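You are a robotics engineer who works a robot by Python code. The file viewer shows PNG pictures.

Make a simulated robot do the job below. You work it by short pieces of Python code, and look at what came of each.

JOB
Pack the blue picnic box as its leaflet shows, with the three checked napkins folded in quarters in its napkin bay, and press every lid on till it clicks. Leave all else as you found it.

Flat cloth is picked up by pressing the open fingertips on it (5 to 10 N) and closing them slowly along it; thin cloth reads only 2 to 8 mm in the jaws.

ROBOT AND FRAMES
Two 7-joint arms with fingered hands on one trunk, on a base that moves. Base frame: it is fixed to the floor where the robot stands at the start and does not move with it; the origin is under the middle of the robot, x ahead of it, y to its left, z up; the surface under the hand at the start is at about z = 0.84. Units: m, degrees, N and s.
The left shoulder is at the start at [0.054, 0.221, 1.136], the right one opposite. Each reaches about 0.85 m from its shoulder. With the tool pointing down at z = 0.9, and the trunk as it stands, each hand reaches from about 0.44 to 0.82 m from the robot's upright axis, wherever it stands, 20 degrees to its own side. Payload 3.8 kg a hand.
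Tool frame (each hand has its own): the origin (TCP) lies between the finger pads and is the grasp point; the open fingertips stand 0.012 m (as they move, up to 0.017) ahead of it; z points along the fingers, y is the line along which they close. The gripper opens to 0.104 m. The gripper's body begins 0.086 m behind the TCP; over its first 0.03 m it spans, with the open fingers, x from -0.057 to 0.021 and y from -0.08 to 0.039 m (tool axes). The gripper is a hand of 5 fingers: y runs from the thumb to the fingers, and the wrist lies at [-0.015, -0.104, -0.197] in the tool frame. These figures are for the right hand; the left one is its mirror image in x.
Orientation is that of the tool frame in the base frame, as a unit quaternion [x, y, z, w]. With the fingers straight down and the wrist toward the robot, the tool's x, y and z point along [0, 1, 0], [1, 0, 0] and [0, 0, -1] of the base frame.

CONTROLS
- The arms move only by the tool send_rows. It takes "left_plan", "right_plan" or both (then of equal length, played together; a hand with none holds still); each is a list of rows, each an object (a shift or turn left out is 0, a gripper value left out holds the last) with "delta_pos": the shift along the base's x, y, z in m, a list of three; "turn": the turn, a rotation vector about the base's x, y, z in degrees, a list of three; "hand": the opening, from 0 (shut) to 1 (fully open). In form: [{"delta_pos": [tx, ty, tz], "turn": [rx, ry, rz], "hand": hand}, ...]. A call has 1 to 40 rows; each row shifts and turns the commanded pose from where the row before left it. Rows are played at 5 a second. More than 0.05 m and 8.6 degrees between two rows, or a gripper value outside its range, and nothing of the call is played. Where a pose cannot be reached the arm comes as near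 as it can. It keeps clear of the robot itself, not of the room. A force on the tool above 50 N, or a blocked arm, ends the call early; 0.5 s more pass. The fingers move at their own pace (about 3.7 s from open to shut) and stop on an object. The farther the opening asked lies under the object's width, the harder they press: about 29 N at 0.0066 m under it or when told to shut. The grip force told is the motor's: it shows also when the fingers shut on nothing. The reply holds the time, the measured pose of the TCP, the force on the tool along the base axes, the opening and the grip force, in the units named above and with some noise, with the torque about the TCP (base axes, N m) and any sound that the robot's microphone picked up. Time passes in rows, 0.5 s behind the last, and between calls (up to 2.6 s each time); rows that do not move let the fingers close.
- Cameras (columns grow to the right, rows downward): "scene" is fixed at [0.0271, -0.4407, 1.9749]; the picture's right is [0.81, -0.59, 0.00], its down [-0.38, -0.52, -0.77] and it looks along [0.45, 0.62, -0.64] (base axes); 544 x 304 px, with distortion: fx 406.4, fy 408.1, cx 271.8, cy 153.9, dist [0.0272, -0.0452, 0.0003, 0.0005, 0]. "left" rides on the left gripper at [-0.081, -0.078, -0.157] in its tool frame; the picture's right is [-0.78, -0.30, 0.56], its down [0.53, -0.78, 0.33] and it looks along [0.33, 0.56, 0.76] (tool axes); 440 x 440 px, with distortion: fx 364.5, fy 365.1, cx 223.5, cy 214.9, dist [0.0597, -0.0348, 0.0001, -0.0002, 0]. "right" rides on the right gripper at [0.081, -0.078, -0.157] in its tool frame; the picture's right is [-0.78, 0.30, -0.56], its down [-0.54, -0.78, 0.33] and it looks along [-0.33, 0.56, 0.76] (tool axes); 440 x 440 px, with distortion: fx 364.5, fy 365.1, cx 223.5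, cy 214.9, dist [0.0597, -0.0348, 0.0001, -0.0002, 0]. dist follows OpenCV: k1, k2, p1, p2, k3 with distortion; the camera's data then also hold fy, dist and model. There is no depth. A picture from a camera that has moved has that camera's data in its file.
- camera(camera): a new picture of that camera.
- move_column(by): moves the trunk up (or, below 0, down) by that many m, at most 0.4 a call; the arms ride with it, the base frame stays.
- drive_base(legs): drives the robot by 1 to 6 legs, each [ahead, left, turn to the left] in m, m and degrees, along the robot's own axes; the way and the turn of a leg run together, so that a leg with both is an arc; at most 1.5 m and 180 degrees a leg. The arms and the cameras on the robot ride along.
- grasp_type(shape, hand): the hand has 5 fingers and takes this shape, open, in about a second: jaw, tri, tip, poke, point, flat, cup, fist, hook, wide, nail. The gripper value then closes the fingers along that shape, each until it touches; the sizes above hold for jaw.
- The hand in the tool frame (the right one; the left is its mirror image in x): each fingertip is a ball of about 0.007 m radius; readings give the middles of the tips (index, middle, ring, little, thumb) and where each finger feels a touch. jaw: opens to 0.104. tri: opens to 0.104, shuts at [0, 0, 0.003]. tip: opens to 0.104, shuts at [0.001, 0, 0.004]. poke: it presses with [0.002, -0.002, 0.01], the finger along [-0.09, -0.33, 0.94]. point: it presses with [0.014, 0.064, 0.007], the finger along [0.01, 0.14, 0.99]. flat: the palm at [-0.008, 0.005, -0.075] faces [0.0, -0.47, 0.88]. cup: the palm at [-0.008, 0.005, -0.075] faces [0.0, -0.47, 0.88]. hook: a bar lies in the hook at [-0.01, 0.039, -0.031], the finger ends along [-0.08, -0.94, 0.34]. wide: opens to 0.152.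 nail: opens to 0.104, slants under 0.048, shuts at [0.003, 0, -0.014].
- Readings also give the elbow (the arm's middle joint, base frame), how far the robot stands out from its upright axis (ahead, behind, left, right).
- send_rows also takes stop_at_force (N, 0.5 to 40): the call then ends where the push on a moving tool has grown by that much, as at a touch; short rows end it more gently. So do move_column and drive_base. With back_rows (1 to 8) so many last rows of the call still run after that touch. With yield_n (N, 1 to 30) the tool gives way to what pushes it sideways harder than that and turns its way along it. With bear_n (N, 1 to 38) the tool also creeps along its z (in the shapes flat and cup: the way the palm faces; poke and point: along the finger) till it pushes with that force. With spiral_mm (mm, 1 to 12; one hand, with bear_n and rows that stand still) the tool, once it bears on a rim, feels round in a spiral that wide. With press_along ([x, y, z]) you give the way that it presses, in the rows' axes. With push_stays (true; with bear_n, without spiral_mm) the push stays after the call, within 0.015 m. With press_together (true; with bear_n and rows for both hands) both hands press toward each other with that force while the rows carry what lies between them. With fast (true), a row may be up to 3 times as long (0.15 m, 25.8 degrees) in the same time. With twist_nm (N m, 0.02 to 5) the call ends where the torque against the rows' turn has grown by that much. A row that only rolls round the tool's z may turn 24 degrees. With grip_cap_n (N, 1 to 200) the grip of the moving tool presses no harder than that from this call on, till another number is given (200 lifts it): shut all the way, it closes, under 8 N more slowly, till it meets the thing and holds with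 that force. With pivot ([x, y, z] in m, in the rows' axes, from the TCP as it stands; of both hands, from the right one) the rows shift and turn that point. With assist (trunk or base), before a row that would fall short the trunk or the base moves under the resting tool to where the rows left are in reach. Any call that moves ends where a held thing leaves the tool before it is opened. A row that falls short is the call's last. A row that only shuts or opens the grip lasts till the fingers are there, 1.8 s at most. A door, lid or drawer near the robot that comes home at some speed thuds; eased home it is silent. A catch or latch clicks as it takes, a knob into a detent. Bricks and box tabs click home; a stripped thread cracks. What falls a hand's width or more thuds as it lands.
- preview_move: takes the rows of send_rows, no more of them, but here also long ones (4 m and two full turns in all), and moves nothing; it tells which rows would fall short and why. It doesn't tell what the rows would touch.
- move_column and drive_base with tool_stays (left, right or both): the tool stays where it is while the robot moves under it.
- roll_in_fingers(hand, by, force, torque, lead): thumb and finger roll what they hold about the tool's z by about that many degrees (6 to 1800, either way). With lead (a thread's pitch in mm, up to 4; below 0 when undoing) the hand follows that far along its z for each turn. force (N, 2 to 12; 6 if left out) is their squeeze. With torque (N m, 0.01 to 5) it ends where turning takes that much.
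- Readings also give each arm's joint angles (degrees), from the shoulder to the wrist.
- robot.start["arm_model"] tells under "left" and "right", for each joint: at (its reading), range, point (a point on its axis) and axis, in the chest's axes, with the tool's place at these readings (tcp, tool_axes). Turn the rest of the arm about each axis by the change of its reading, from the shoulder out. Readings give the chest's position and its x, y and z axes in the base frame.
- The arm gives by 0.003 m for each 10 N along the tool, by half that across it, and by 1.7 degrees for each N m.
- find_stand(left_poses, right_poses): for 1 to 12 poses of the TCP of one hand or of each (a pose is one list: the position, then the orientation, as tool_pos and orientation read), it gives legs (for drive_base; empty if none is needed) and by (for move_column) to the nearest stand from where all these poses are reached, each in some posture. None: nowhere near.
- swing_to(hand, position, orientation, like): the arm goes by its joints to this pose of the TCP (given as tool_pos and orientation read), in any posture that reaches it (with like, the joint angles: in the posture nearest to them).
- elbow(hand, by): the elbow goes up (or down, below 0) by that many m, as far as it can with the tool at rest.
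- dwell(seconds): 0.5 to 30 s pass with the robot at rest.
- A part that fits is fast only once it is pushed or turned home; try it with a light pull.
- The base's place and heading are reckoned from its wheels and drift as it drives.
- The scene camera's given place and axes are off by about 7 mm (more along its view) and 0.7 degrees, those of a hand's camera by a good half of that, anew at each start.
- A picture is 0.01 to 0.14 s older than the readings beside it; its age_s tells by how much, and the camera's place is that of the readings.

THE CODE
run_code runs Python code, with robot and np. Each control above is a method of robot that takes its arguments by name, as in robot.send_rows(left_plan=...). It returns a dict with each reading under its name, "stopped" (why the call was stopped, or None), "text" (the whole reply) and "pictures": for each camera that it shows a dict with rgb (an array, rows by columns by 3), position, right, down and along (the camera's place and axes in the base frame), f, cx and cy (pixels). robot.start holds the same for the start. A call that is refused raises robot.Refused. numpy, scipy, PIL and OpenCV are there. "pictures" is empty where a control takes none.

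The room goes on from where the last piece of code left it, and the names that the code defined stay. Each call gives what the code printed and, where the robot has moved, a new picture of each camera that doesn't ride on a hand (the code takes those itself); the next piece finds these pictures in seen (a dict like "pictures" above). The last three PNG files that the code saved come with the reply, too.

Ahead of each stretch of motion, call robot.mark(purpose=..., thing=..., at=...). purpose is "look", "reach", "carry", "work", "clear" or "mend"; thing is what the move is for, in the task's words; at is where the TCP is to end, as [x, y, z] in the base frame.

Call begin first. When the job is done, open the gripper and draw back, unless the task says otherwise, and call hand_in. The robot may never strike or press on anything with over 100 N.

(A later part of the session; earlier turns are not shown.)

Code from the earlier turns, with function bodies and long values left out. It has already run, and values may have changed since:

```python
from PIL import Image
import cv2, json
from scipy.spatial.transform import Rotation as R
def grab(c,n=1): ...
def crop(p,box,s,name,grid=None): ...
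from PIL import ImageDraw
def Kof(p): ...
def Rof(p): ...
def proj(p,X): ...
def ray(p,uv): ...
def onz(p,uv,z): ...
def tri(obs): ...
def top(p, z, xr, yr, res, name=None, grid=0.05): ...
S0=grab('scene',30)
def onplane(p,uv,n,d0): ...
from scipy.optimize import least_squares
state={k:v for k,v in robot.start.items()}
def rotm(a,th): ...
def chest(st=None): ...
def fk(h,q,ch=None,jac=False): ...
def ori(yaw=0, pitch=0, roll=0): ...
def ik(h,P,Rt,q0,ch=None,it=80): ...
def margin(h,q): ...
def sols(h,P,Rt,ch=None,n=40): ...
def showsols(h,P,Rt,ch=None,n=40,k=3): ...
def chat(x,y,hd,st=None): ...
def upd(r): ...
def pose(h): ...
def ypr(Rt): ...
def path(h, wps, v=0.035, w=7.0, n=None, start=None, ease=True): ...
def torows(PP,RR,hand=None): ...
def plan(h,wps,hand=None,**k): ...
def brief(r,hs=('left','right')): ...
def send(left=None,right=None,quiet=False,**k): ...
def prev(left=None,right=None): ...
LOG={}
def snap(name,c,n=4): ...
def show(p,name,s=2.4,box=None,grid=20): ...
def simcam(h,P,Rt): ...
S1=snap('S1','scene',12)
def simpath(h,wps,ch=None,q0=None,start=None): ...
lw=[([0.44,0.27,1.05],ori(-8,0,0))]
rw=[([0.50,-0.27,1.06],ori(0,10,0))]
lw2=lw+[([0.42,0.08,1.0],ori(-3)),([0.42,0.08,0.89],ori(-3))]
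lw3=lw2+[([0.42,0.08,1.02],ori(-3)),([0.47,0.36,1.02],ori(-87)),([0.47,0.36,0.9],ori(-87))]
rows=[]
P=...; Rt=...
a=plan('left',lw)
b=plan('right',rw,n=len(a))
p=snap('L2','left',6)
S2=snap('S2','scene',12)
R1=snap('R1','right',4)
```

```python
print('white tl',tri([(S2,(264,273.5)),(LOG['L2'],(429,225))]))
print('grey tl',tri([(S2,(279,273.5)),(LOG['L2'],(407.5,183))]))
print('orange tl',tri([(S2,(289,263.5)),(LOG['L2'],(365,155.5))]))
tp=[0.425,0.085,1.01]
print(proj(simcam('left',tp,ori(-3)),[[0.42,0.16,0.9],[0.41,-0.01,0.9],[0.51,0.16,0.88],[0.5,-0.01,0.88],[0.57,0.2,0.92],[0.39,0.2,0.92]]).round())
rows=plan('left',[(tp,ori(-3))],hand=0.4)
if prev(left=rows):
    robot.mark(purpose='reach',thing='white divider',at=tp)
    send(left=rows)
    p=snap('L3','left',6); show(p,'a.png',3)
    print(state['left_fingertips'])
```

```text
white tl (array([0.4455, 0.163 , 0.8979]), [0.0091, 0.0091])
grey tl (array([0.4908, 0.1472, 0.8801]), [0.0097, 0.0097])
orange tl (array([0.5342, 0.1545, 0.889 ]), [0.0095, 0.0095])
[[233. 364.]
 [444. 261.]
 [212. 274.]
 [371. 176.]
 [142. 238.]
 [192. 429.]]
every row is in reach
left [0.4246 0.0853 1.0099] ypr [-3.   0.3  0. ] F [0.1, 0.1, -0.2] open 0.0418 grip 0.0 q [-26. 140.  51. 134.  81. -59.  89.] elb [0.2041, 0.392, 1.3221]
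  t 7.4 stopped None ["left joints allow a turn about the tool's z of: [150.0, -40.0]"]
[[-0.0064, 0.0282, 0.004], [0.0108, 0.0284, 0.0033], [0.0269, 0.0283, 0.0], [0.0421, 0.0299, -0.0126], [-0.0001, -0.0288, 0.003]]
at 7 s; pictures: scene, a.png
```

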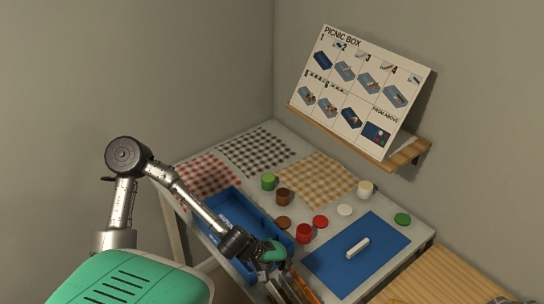

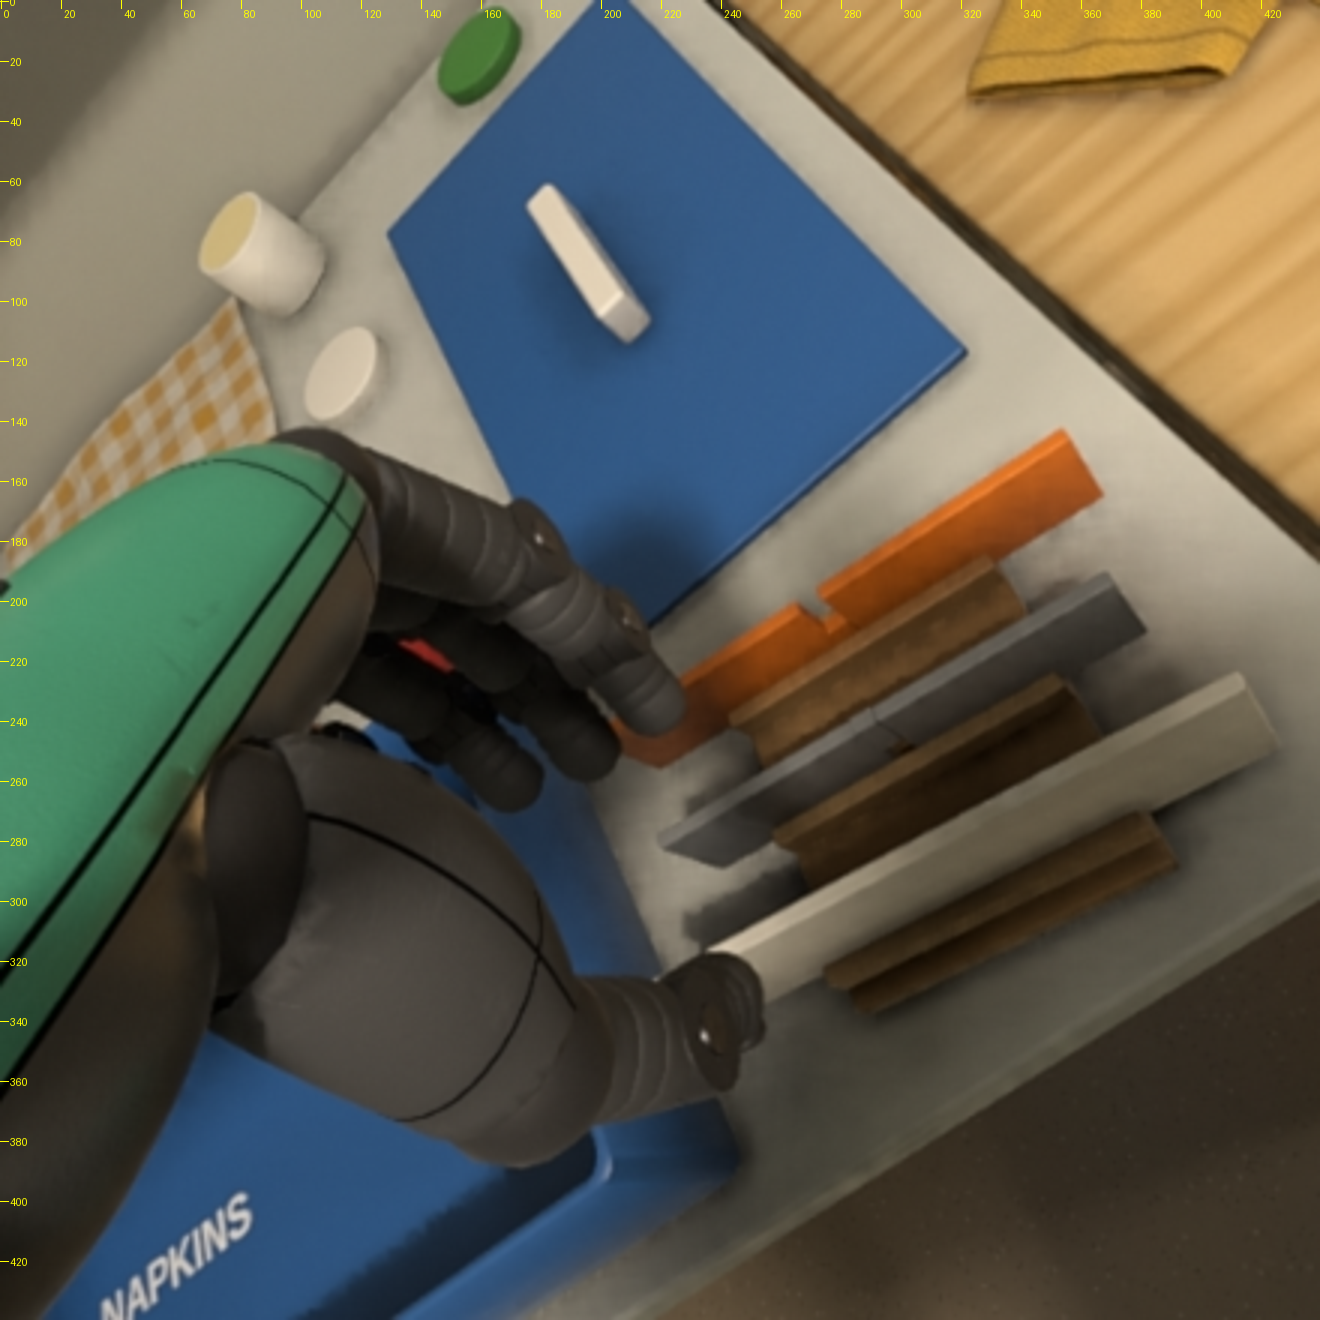

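```python
def patches(items,name,r=14,s=9,cols=6,gain=1.0):
    n=len(items); W=2*r*s; rows=-(-n//cols); sheet=Image.new('RGB',(W*min(cols,n),W*rows))
    for i,(lab,p,uv) in enumerate(items):
        M=np.array([[s,0,W/2-s*uv[0]],[0,s,W/2-s*uv[1]]],float)
        a=cv2.warpAffine(p['rgb'],M,(W,W),flags=cv2.INTER_CUBIC).astype(float)
        a=np.clip(a*min(3,230/max(a.max(),1)),0,255).astype(np.uint8)
        im=Image.fromarray(a); d=ImageDraw.Draw(im); c=W/2
        for a0,a1 in((-14,-4),(4,14)): d.line([c+a0,c,c+a1,c],fill='lime'); d.line([c,c+a0,c,c+a1],fill='lime')
        d.text((3,3),'%s %.1f,%.1f'%(lab,uv[0],uv[1]),fill='yellow'); d.rectangle([0,0,W-1,W-1],outline='black')
        sheet.paste(im,((i%cols)*W,(i//cols)*W))
    sheet.save(name)
def D(x,y,s=3,o=(0,0)): return (x/s+o[0]-0.5,y/s+o[1]-0.5)
def DS(x,y): return D(x,y,5,(150,110))
LOG['S0']=S0
OBS={
'lidFL':{'L2':D(608,112),'L3':D(387,234),'S2':DS(1102,502)},
'lidNL':{'L2':D(1001,453),'S2':DS(754,754)},
'lidNR':{'L3':D(967,350),'S2':DS(957,951),'R0':D(343,663,2)},
'lidFR':{'S2':DS(1308,656),'R0':D(499,167,2)},
'wpot':{'L2':D(437,125),'L3':D(228,232),'S2':DS(1078,376),'Lleaf':D(1179,853)},
'wlid':{'L2':D(583,247),'L3':D(341,373),'S2':DS(973,494)},
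'glid':{'L3':D(476,52),'S2':DS(1263,541),'R0':D(428,38,2)},
'rpot':{'L2':D(725,415),'S2':DS(772,594)},
'gpot':{'L0':D(296,118,2),'S2':DS(591,337)},
'bpot':{'Lleaf':D(1189,1256),'S2':DS(664,412)},
'yelFR':{'L2':D(420,208),'L3':D(234,297),'Lleaf':D(1125,935)},
'yelNR':{'L2':D(575,440),'S2':DS(818,508)},
'boxNR':{'L2':D(1310,858),'L3':D(604,1172),'S2':DS(503,815)},
'boxFR':{'L2':D(880,441),'S2':DS(718,668)},
'boxFL':{'L0':D(288,274,2),'S0':DS(411,378)},
'N_bl':{'L0':D(467,398,2),'L2':D(498,1237)},
'S_r':{'L0':D(608,276,2),'L3':D(238,1213)},
'orTL':{'L2':D(1095,466),'S2':DS(700,772)},
'grTL':{'L2':D(1222,546),'L3':D(661,839)},
'whTL':{'L2':D(1285,676),'S2':DS(576,822)},
'notch':{'L3':D(808,598),'R0':(40.5,393),'S2':DS(773,877)},
'leafBR':{'Lleaf':D(1213,330),'S2':(380.6,161.6)},
'leafBL':{'Lleaf':D(541,813),'S2':(289.2,103.4)},
'leafTR':{'Lleaf':D(855,53),'S2':(430.6,68)},
}
it=[(k+' '+n,LOG[n],uv) for k,v in OBS.items() for n,uv in v.items()]
patches(it[:30],'a.png'); patches(it[30:],'b.png')
```

```text
at 7 s; pictures: a.png, b.png
```

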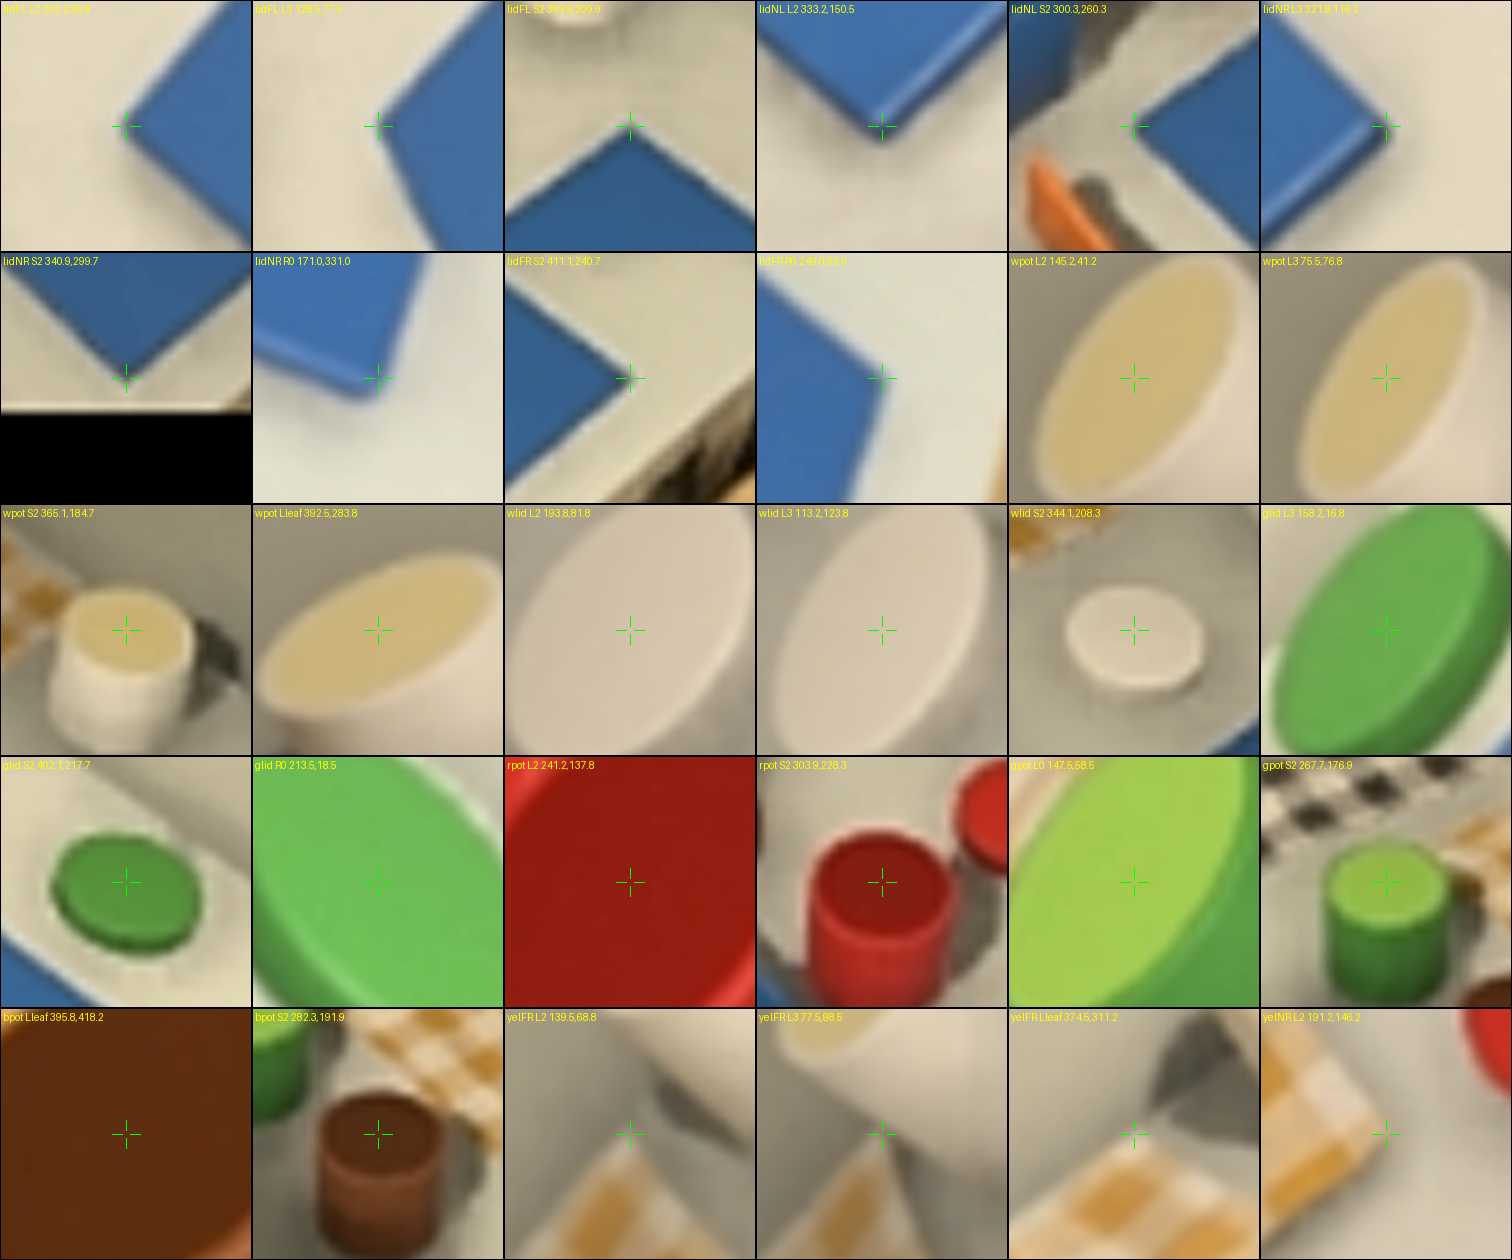

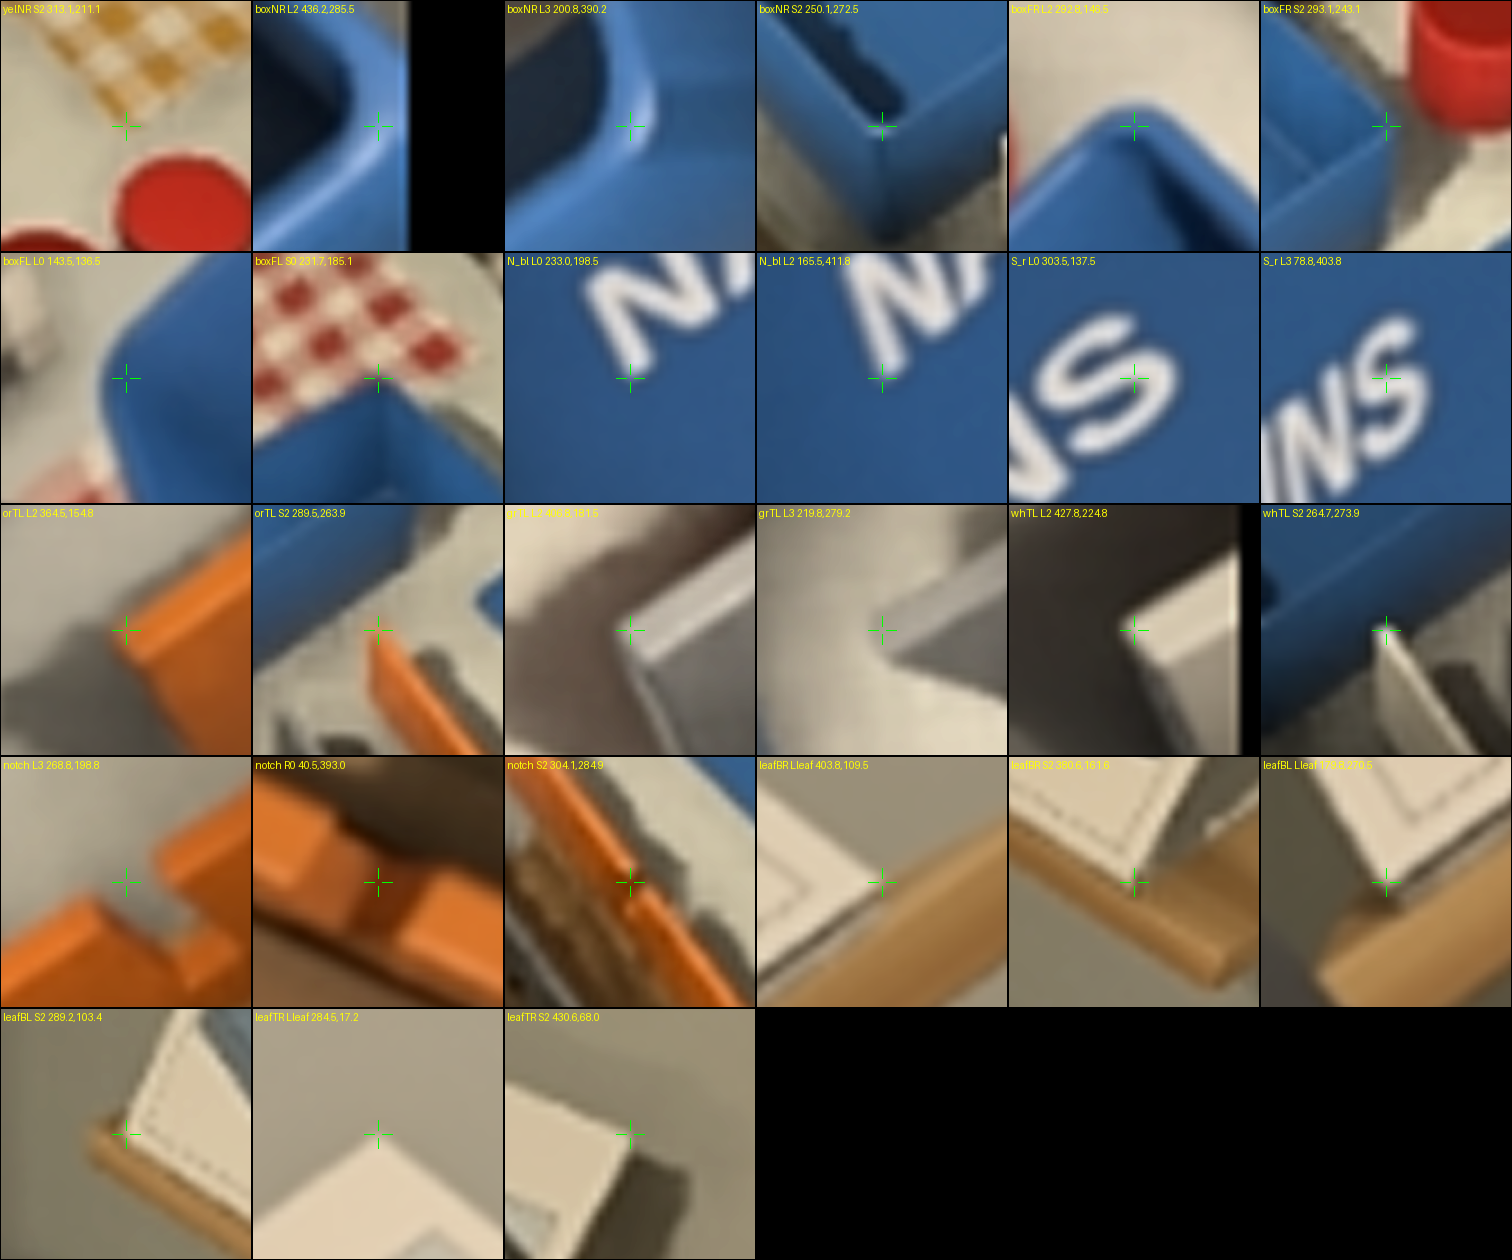

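```python
def adj(k,n,du,dv): u,v=OBS[k][n]; OBS[k][n]=(u+du,v+dv)
adj('wpot','S2',0.2,0.5);adj('wlid','S2',0,0.6);adj('glid','S2',0.1,0.6);adj('gpot','S2',0,0.3);adj('rpot','S2',0,0.3)
adj('grTL','L3',0,1.0);adj('grTL','L2',0.5,1.0);adj('orTL','L2',0.3,1.2);adj('whTL','L2',0.8,1.5);adj('notch','R0',-0.3,0);adj('yelFR','L2',0,1);adj('yelNR','S2',0,-0.6);adj('yelFR','L3',0,0.5);adj('orTL','S2',-0.2,0.5)
adj('lidNL','L2',0,0.7);adj('S_r','L3',0.5,0.5)
CAL={'scene':np.zeros(6),'left':np.zeros(6),'right':np.zeros(6)}
def corr(p,c6=None,e6=None):
    cam=p.get('cam','scene'); c6=CAL[cam] if c6 is None else c6
    q=dict(p); Rc=Rof(p); pos=np.array(p['position'],float)
    pos=pos+c6[:3]@Rc; Rc=R.from_rotvec(c6[3:]).as_matrix().T@Rc
    if e6 is not None:
        T=p['tool'][0]; M=R.from_rotvec(e6[3:]).as_matrix(); pos=T+M@(pos-T)+e6[:3]; Rc=Rc@M.T
    q['position']=pos;q['right'],q['down'],q['along']=Rc; return q
def BA(OBS,tipobs=(),verbose=True,sp=0.002,sr=0.25):
    views=sorted({n for v in OBS.values() for n in v if 'cam' in LOG[n]}); keys=list(OBS)
    X0=np.array([tri([(corr(LOG[n]),uv) for n,uv in OBS[k].items()])[0] for k in keys])
    cams=['scene','left','right']
    def un(x):
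        C={c:x[6*i:6*i+6] for i,c in enumerate(cams)}; E={n:x[18+6*i:24+6*i] for i,n in enumerate(views)}
        return C,E,x[18+6*len(views):].reshape(-1,3)
    def f(x):
        C,E,X=un(x); V={}; r=[]
        for j,k in enumerate(keys):
            for n,uv in OBS[k].items():
                if n not in V: V[n]=corr(LOG[n],C[LOG[n].get('cam','scene')],E.get(n))
                r.append((proj(V[n],X[j])[0]-uv)/(0.8 if n in E else 0.45))
        for n,Xt,uv in tipobs:
            P,Rt=LOG[n]['tool']; r.append((proj(corr(LOG[n],C[LOG[n]['cam']]),P+Rt@Xt)[0]-uv)/2.0)
        r.append(C['scene']/np.r_[[0.006,0.006,0.01],[np.radians(0.6)]*3])
        for c in cams[1:]: r.append(C[c]/np.r_[[0.003]*3,[np.radians(0.35)]*3])
        for n in views: r.append(E[n]/np.r_[[sp]*3,[np.radians(sr)]*3])
        return np.concatenate(r)
    x0=np.r_[np.concatenate([CAL[c] for c in cams]),np.zeros(6*len(views)),X0.ravel()]
    s=least_squares(f,x0,x_scale=0.005,loss='soft_l1',f_scale=2)
    C,E,X=un(s.x)
    if verbose:
        print('cost',s.cost,len(s.fun))
        for c in cams: print(c,(C[c][:3]*1000).round(1),np.degrees(C[c][3:]).round(2))
        for n in views: print(n,(E[n][:3]*1000).round(1),np.degrees(E[n][3:]).round(2))
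        for j,k in enumerate(keys): print(k,X[j],[(n,round(float(np.linalg.norm(proj(corr(LOG[n],C[LOG[n].get('cam','scene')],E.get(n)),X[j])[0]-uv)),1)) for n,uv in OBS[k].items()])
    return C,E,dict(zip(keys,X))
C,E,PTS=BA(OBS)
CAL.update(C)
def drawtips(p,name,s=3):
    im=Image.fromarray(p['rgb']).resize((440*s,440*s),Image.BICUBIC); d=ImageDraw.Draw(im); P,Rt=p['tool']
    for q,col in((p,'yellow'),(corr(p),'red')):
        for t in p['tips']:
            X=P+Rt@np.array(t); u,v=(proj(q,X)[0]+.5)*s; rr=0.007*364.5/((X-q['position'])@q['along'])*s
            d.ellipse([u-rr,v-rr,u+rr,v+rr],outline=col)
    im.save(name)
drawtips(LOG['L3'],'a.png'); drawtips(LOG['R1'],'b.png')
```

```text
cost 14.250009184373482 162
scene [ 3.5 -3.8  4.2] [ 0.22  0.05 -0.58]
left [ 3.6  0.3 -0.7] [-0.35 -0.03  0.24]
right [-1.2 -0.5 -4.1] [0.14 0.14 0.39]
L0 [-0.1  0.1  0.1] [-0.   -0.01  0.02]
L2 [ 0.1 -0.1 -0.4] [ 0.17 -0.01 -0.11]
L3 [ 0.3 -1.6  0.4] [ 0.05 -0.09  0.02]
Lleaf [-0.   0.4 -1.3] [-0.02  0.24  0.03]
R0 [-0.8  1.1  1. ] [ 0.04 -0.17 -0.13]
lidFL [0.9503 0.1922 0.8462] [('L2', 0.2), ('L3', 0.2), ('S2', 0.1)]
lidNL [0.5975 0.1689 0.8432] [('L2', 0.0), ('S2', 0.0)]
lidNR [ 0.6075 -0.015   0.846 ] [('L3', 0.2), ('S2', 0.1), ('R0', 0.1)]
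lidFR [0.9616 0.0082 0.8456] [('S2', 0.2), ('R0', 0.2)]
wpot [0.9927 0.2671 0.8933] [('L2', 0.6), ('L3', 0.1), ('S2', 0.4), ('Lleaf', 0.1)]
wlid [0.8709 0.2477 0.8516] [('L2', 0.1), ('L3', 0.2), ('S2', 0.1)]
glid [1.0148 0.0932 0.8492] [('L3', 0.5), ('S2', 0.1), ('R0', 0.4)]
rpot [0.6641 0.2359 0.8929] [('L2', 0.0), ('S2', 0.0)]
gpot [0.7125 0.5195 0.8915] [('L0', 0.0), ('S2', 0.0)]
bpot [0.7099 0.4208 0.8909] [('Lleaf', 0.2), ('S2', 0.3)]
yelFR [1.034  0.3195 0.8466] [('L2', 0.2), ('L3', 0.5), ('Lleaf', 0.7)]
yelNR [0.7723 0.31   0.8464] [('L2', 0.7), ('S2', 0.6)]
boxNR [0.4107 0.1884 0.9079] [('L2', 0.4), ('L3', 0.1), ('S2', 0.7)]
boxFR [0.5867 0.1981 0.9113] [('L2', 0.1), ('S2', 0.1)]
boxFL [0.5636 0.5433 0.912 ] [('L0', 0.1), ('S0', 0.1)]
N_bl [0.4724 0.4981 0.8486] [('L0', 0.1), ('L2', 0.1)]
S_r [0.4851 0.4063 0.8478] [('L0', 0.0), ('L3', 0.1)]
orTL [0.5406 0.1553 0.8853] [('L2', 0.5), ('S2', 0.6)]
grTL [0.493  0.148  0.8874] [('L2', 0.3), ('L3', 0.3)]
whTL [0.449  0.1629 0.9002] [('L2', 0.0), ('S2', 0.1)]
notch [0.5292 0.0672 0.8936] [('L3', 0.4), ('R0', 0.2), ('S2', 0.8)]
leafBR [0.8603 0.1322 1.1702] [('Lleaf', 0.2), ('S2', 0.1)]
leafBL [0.833  0.5547 1.1695] [('Lleaf', 0.4), ('S2', 0.3)]
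leafTR [1.0091 0.1442 1.4336] [('Lleaf', 0.4), ('S2', 0.2)]
at 7 s; pictures: a.png, b.png
```

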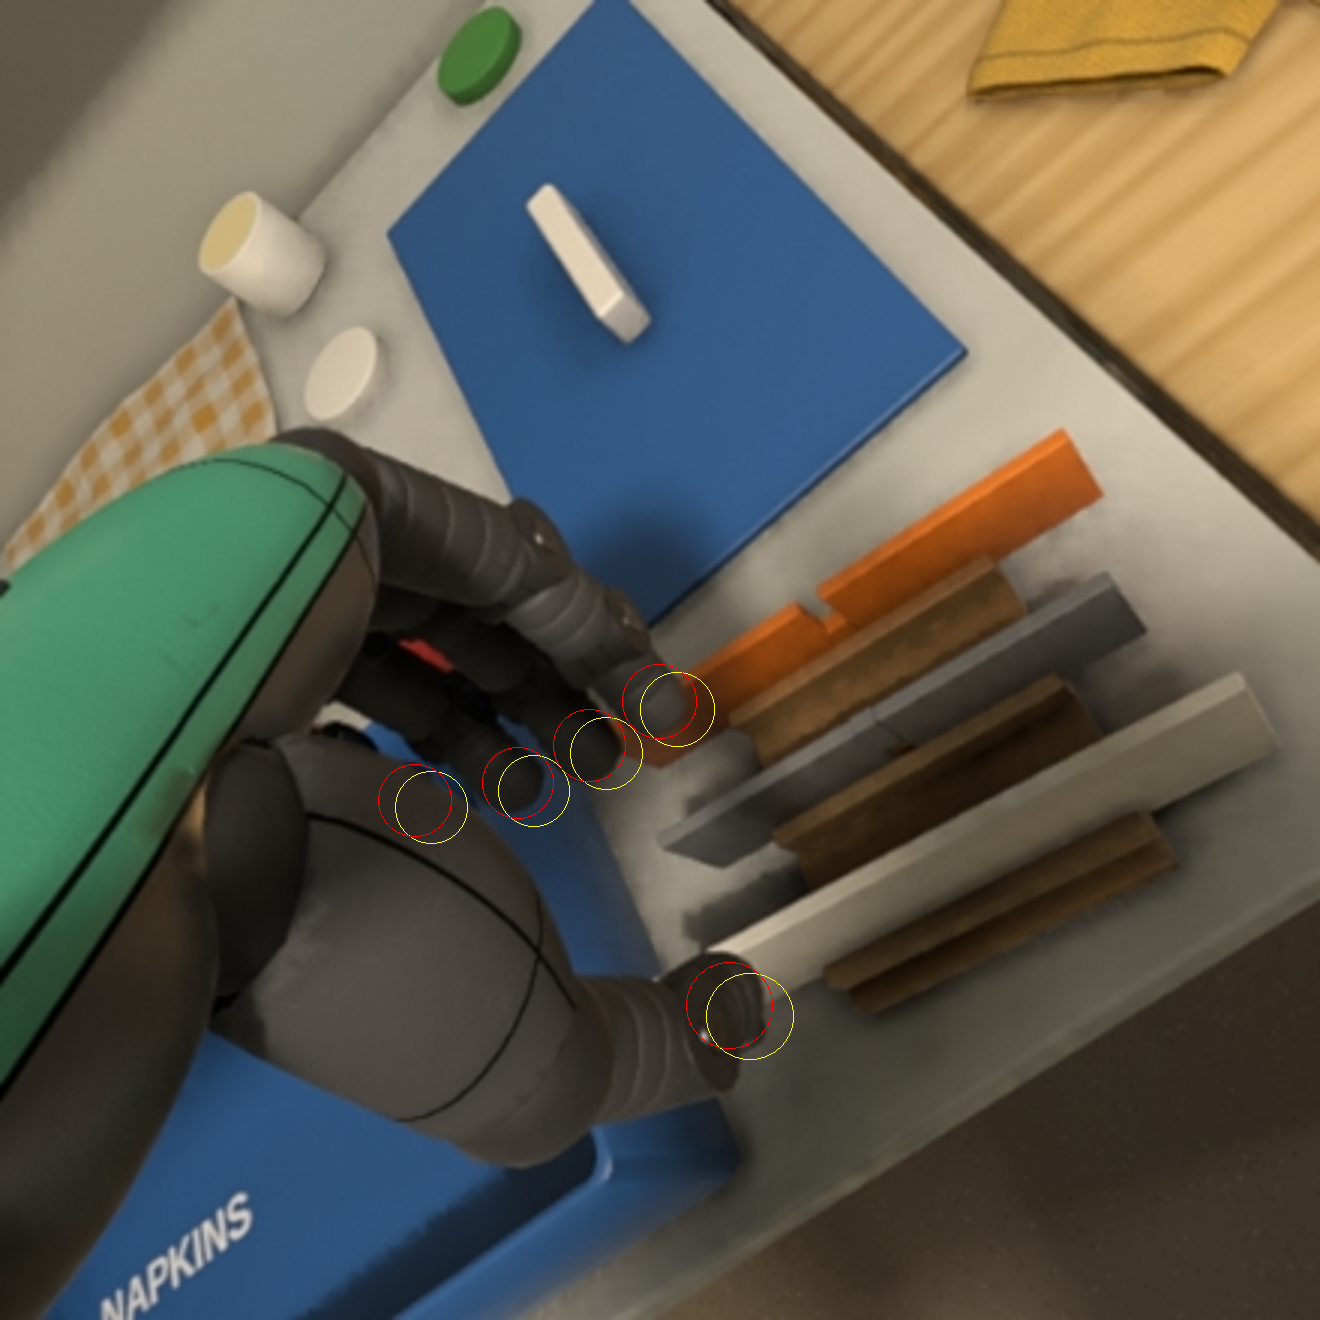

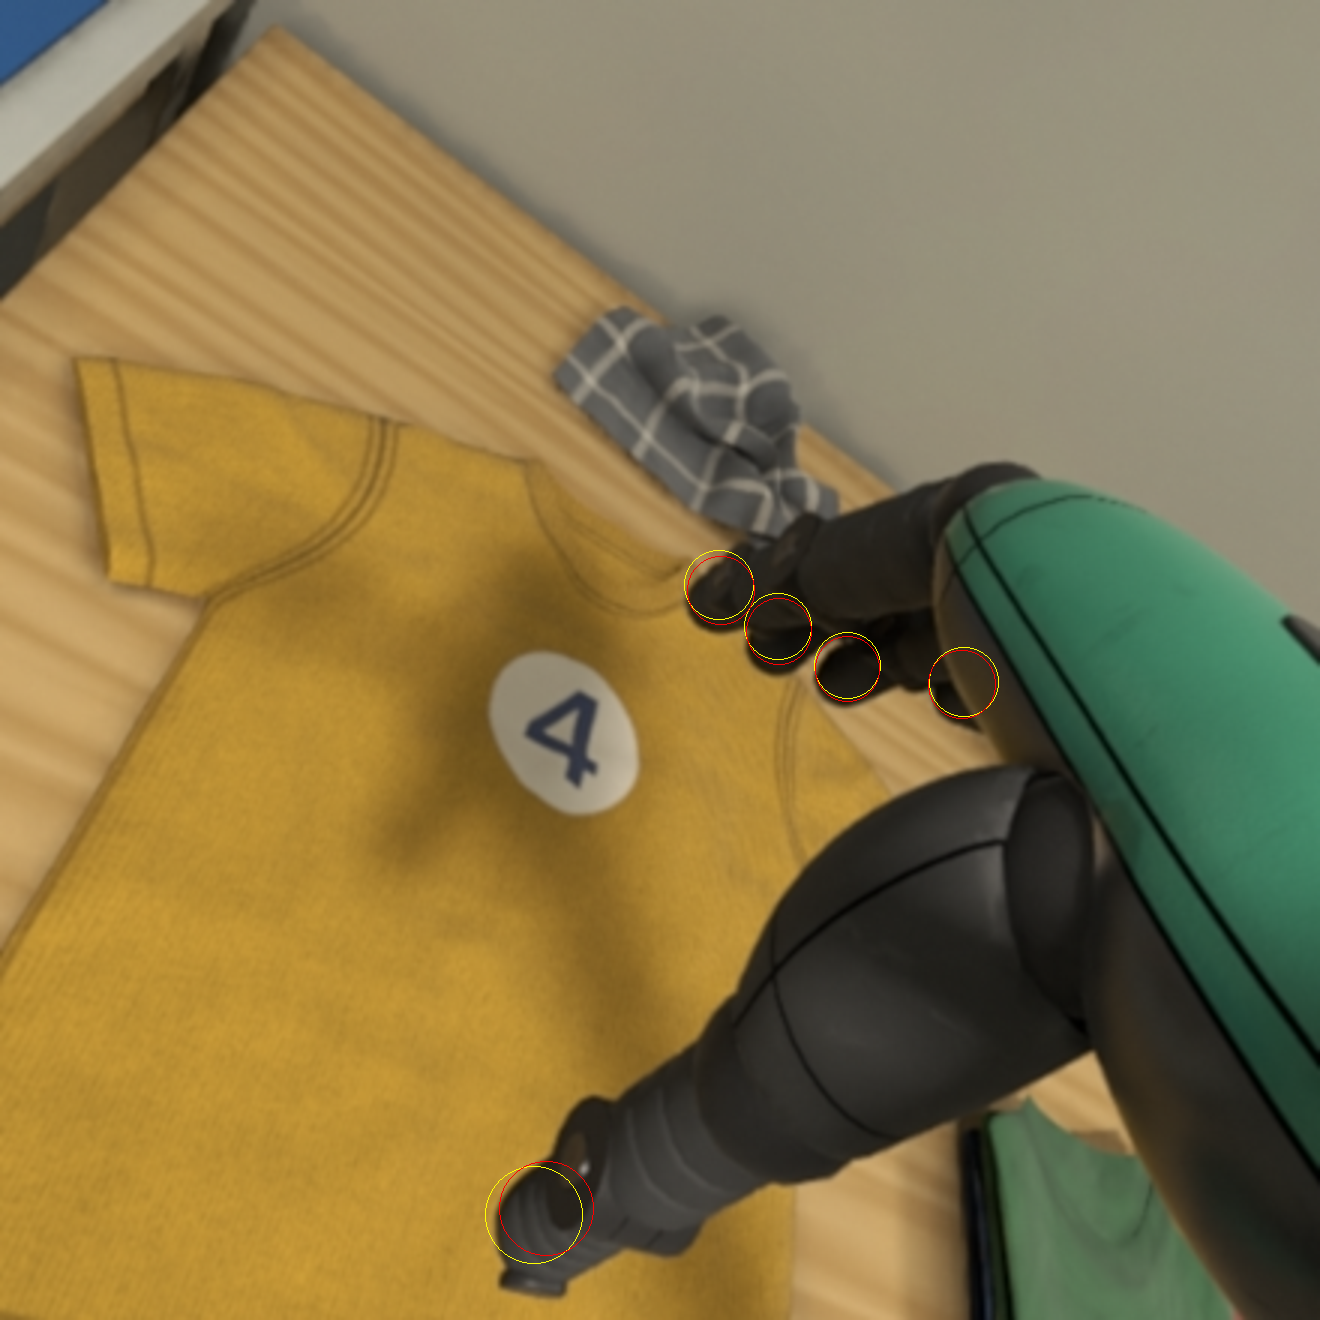

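```python
TIP=[('L3',np.array(LOG['L3']['tips'][i]),D(*xy)) for i,xy in((0,(649,699)),(1,(584,743)),(2,(507,776)))]+[('R1',np.array(LOG['R1']['tips'][i]),D(*xy)) for i,xy in((0,(720,596)),(1,(779,640)),(2,(847,672)))]
C,E,PTS=BA(OBS,TIP*2); CAL.update(C)
show(LOG['L3'],'a.png',6,(200,130,440,350),10)
show(LOG['L2'],'b.png',10,(170,180,300,290),10)
show(LOG['L0'],'c.png',10,(260,0,340,80),10)
```

```text
cost 16.17681787457438 186
scene [ 3.7 -3.1  3.8] [ 0.19  0.02 -0.68]
left [ 5.3  0.9 -0.8] [-0.35 -0.06  0.16]
right [-1.  -1.7 -4. ] [0.11 0.12 0.39]
L0 [-0.1  0.   0.1] [-0.01 -0.01  0.02]
L2 [ 0.4 -0.2 -0.2] [ 0.16 -0.02 -0.11]
L3 [ 0.8 -1.3  0.5] [ 0.04 -0.12  0.01]
Lleaf [-0.2  0.7 -1.2] [-0.02  0.23  0.07]
R0 [-1.4  0.7  0.6] [ 0.03 -0.12 -0.15]
lidFL [0.9498 0.1919 0.8458] [('L2', 0.2), ('L3', 0.3), ('S2', 0.1)]
lidNL [0.5971 0.1682 0.8422] [('L2', 0.1), ('S2', 0.1)]
lidNR [ 0.6081 -0.0155  0.8443] [('L3', 0.2), ('S2', 0.0), ('R0', 0.2)]
lidFR [0.9618 0.0081 0.845 ] [('S2', 0.1), ('R0', 0.2)]
wpot [0.9919 0.2669 0.893 ] [('L2', 0.6), ('L3', 0.1), ('S2', 0.4), ('Lleaf', 0.1)]
wlid [0.8702 0.2473 0.8511] [('L2', 0.1), ('L3', 0.2), ('S2', 0.1)]
glid [1.0146 0.0931 0.8487] [('L3', 0.5), ('S2', 0.1), ('R0', 0.4)]
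rpot [0.6635 0.2353 0.892 ] [('L2', 0.0), ('S2', 0.0)]
gpot [0.7114 0.5188 0.8907] [('L0', 0.0), ('S2', 0.0)]
bpot [0.7089 0.42   0.8906] [('Lleaf', 0.2), ('S2', 0.2)]
yelFR [1.0329 0.3192 0.8464] [('L2', 0.2), ('L3', 0.5), ('Lleaf', 0.7)]
yelNR [0.7717 0.3095 0.8457] [('L2', 0.7), ('S2', 0.6)]
boxNR [0.41   0.1875 0.907 ] [('L2', 0.4), ('L3', 0.1), ('S2', 0.7)]
boxFR [0.5862 0.1974 0.9103] [('L2', 0.1), ('S2', 0.1)]
boxFL [0.5624 0.5424 0.9111] [('L0', 0.1), ('S0', 0.1)]
N_bl [0.4714 0.4972 0.8477] [('L0', 0.1), ('L2', 0.1)]
S_r [0.4843 0.4055 0.8469] [('L0', 0.1), ('L3', 0.1)]
orTL [0.5401 0.1545 0.8843] [('L2', 0.5), ('S2', 0.6)]
grTL [0.4923 0.1472 0.8867] [('L2', 0.3), ('L3', 0.4)]
whTL [0.4484 0.162  0.8992] [('L2', 0.1), ('S2', 0.1)]
notch [0.5295 0.067  0.8915] [('L3', 0.4), ('R0', 0.2), ('S2', 0.8)]
leafBR [0.8599 0.1322 1.1696] [('Lleaf', 0.2), ('S2', 0.1)]
leafBL [0.8317 0.5544 1.1685] [('Lleaf', 0.3), ('S2', 0.2)]
leafTR [1.0087 0.1447 1.433 ] [('Lleaf', 0.5), ('S2', 0.2)]
at 7 s; pictures: a.png, b.png, c.png
```

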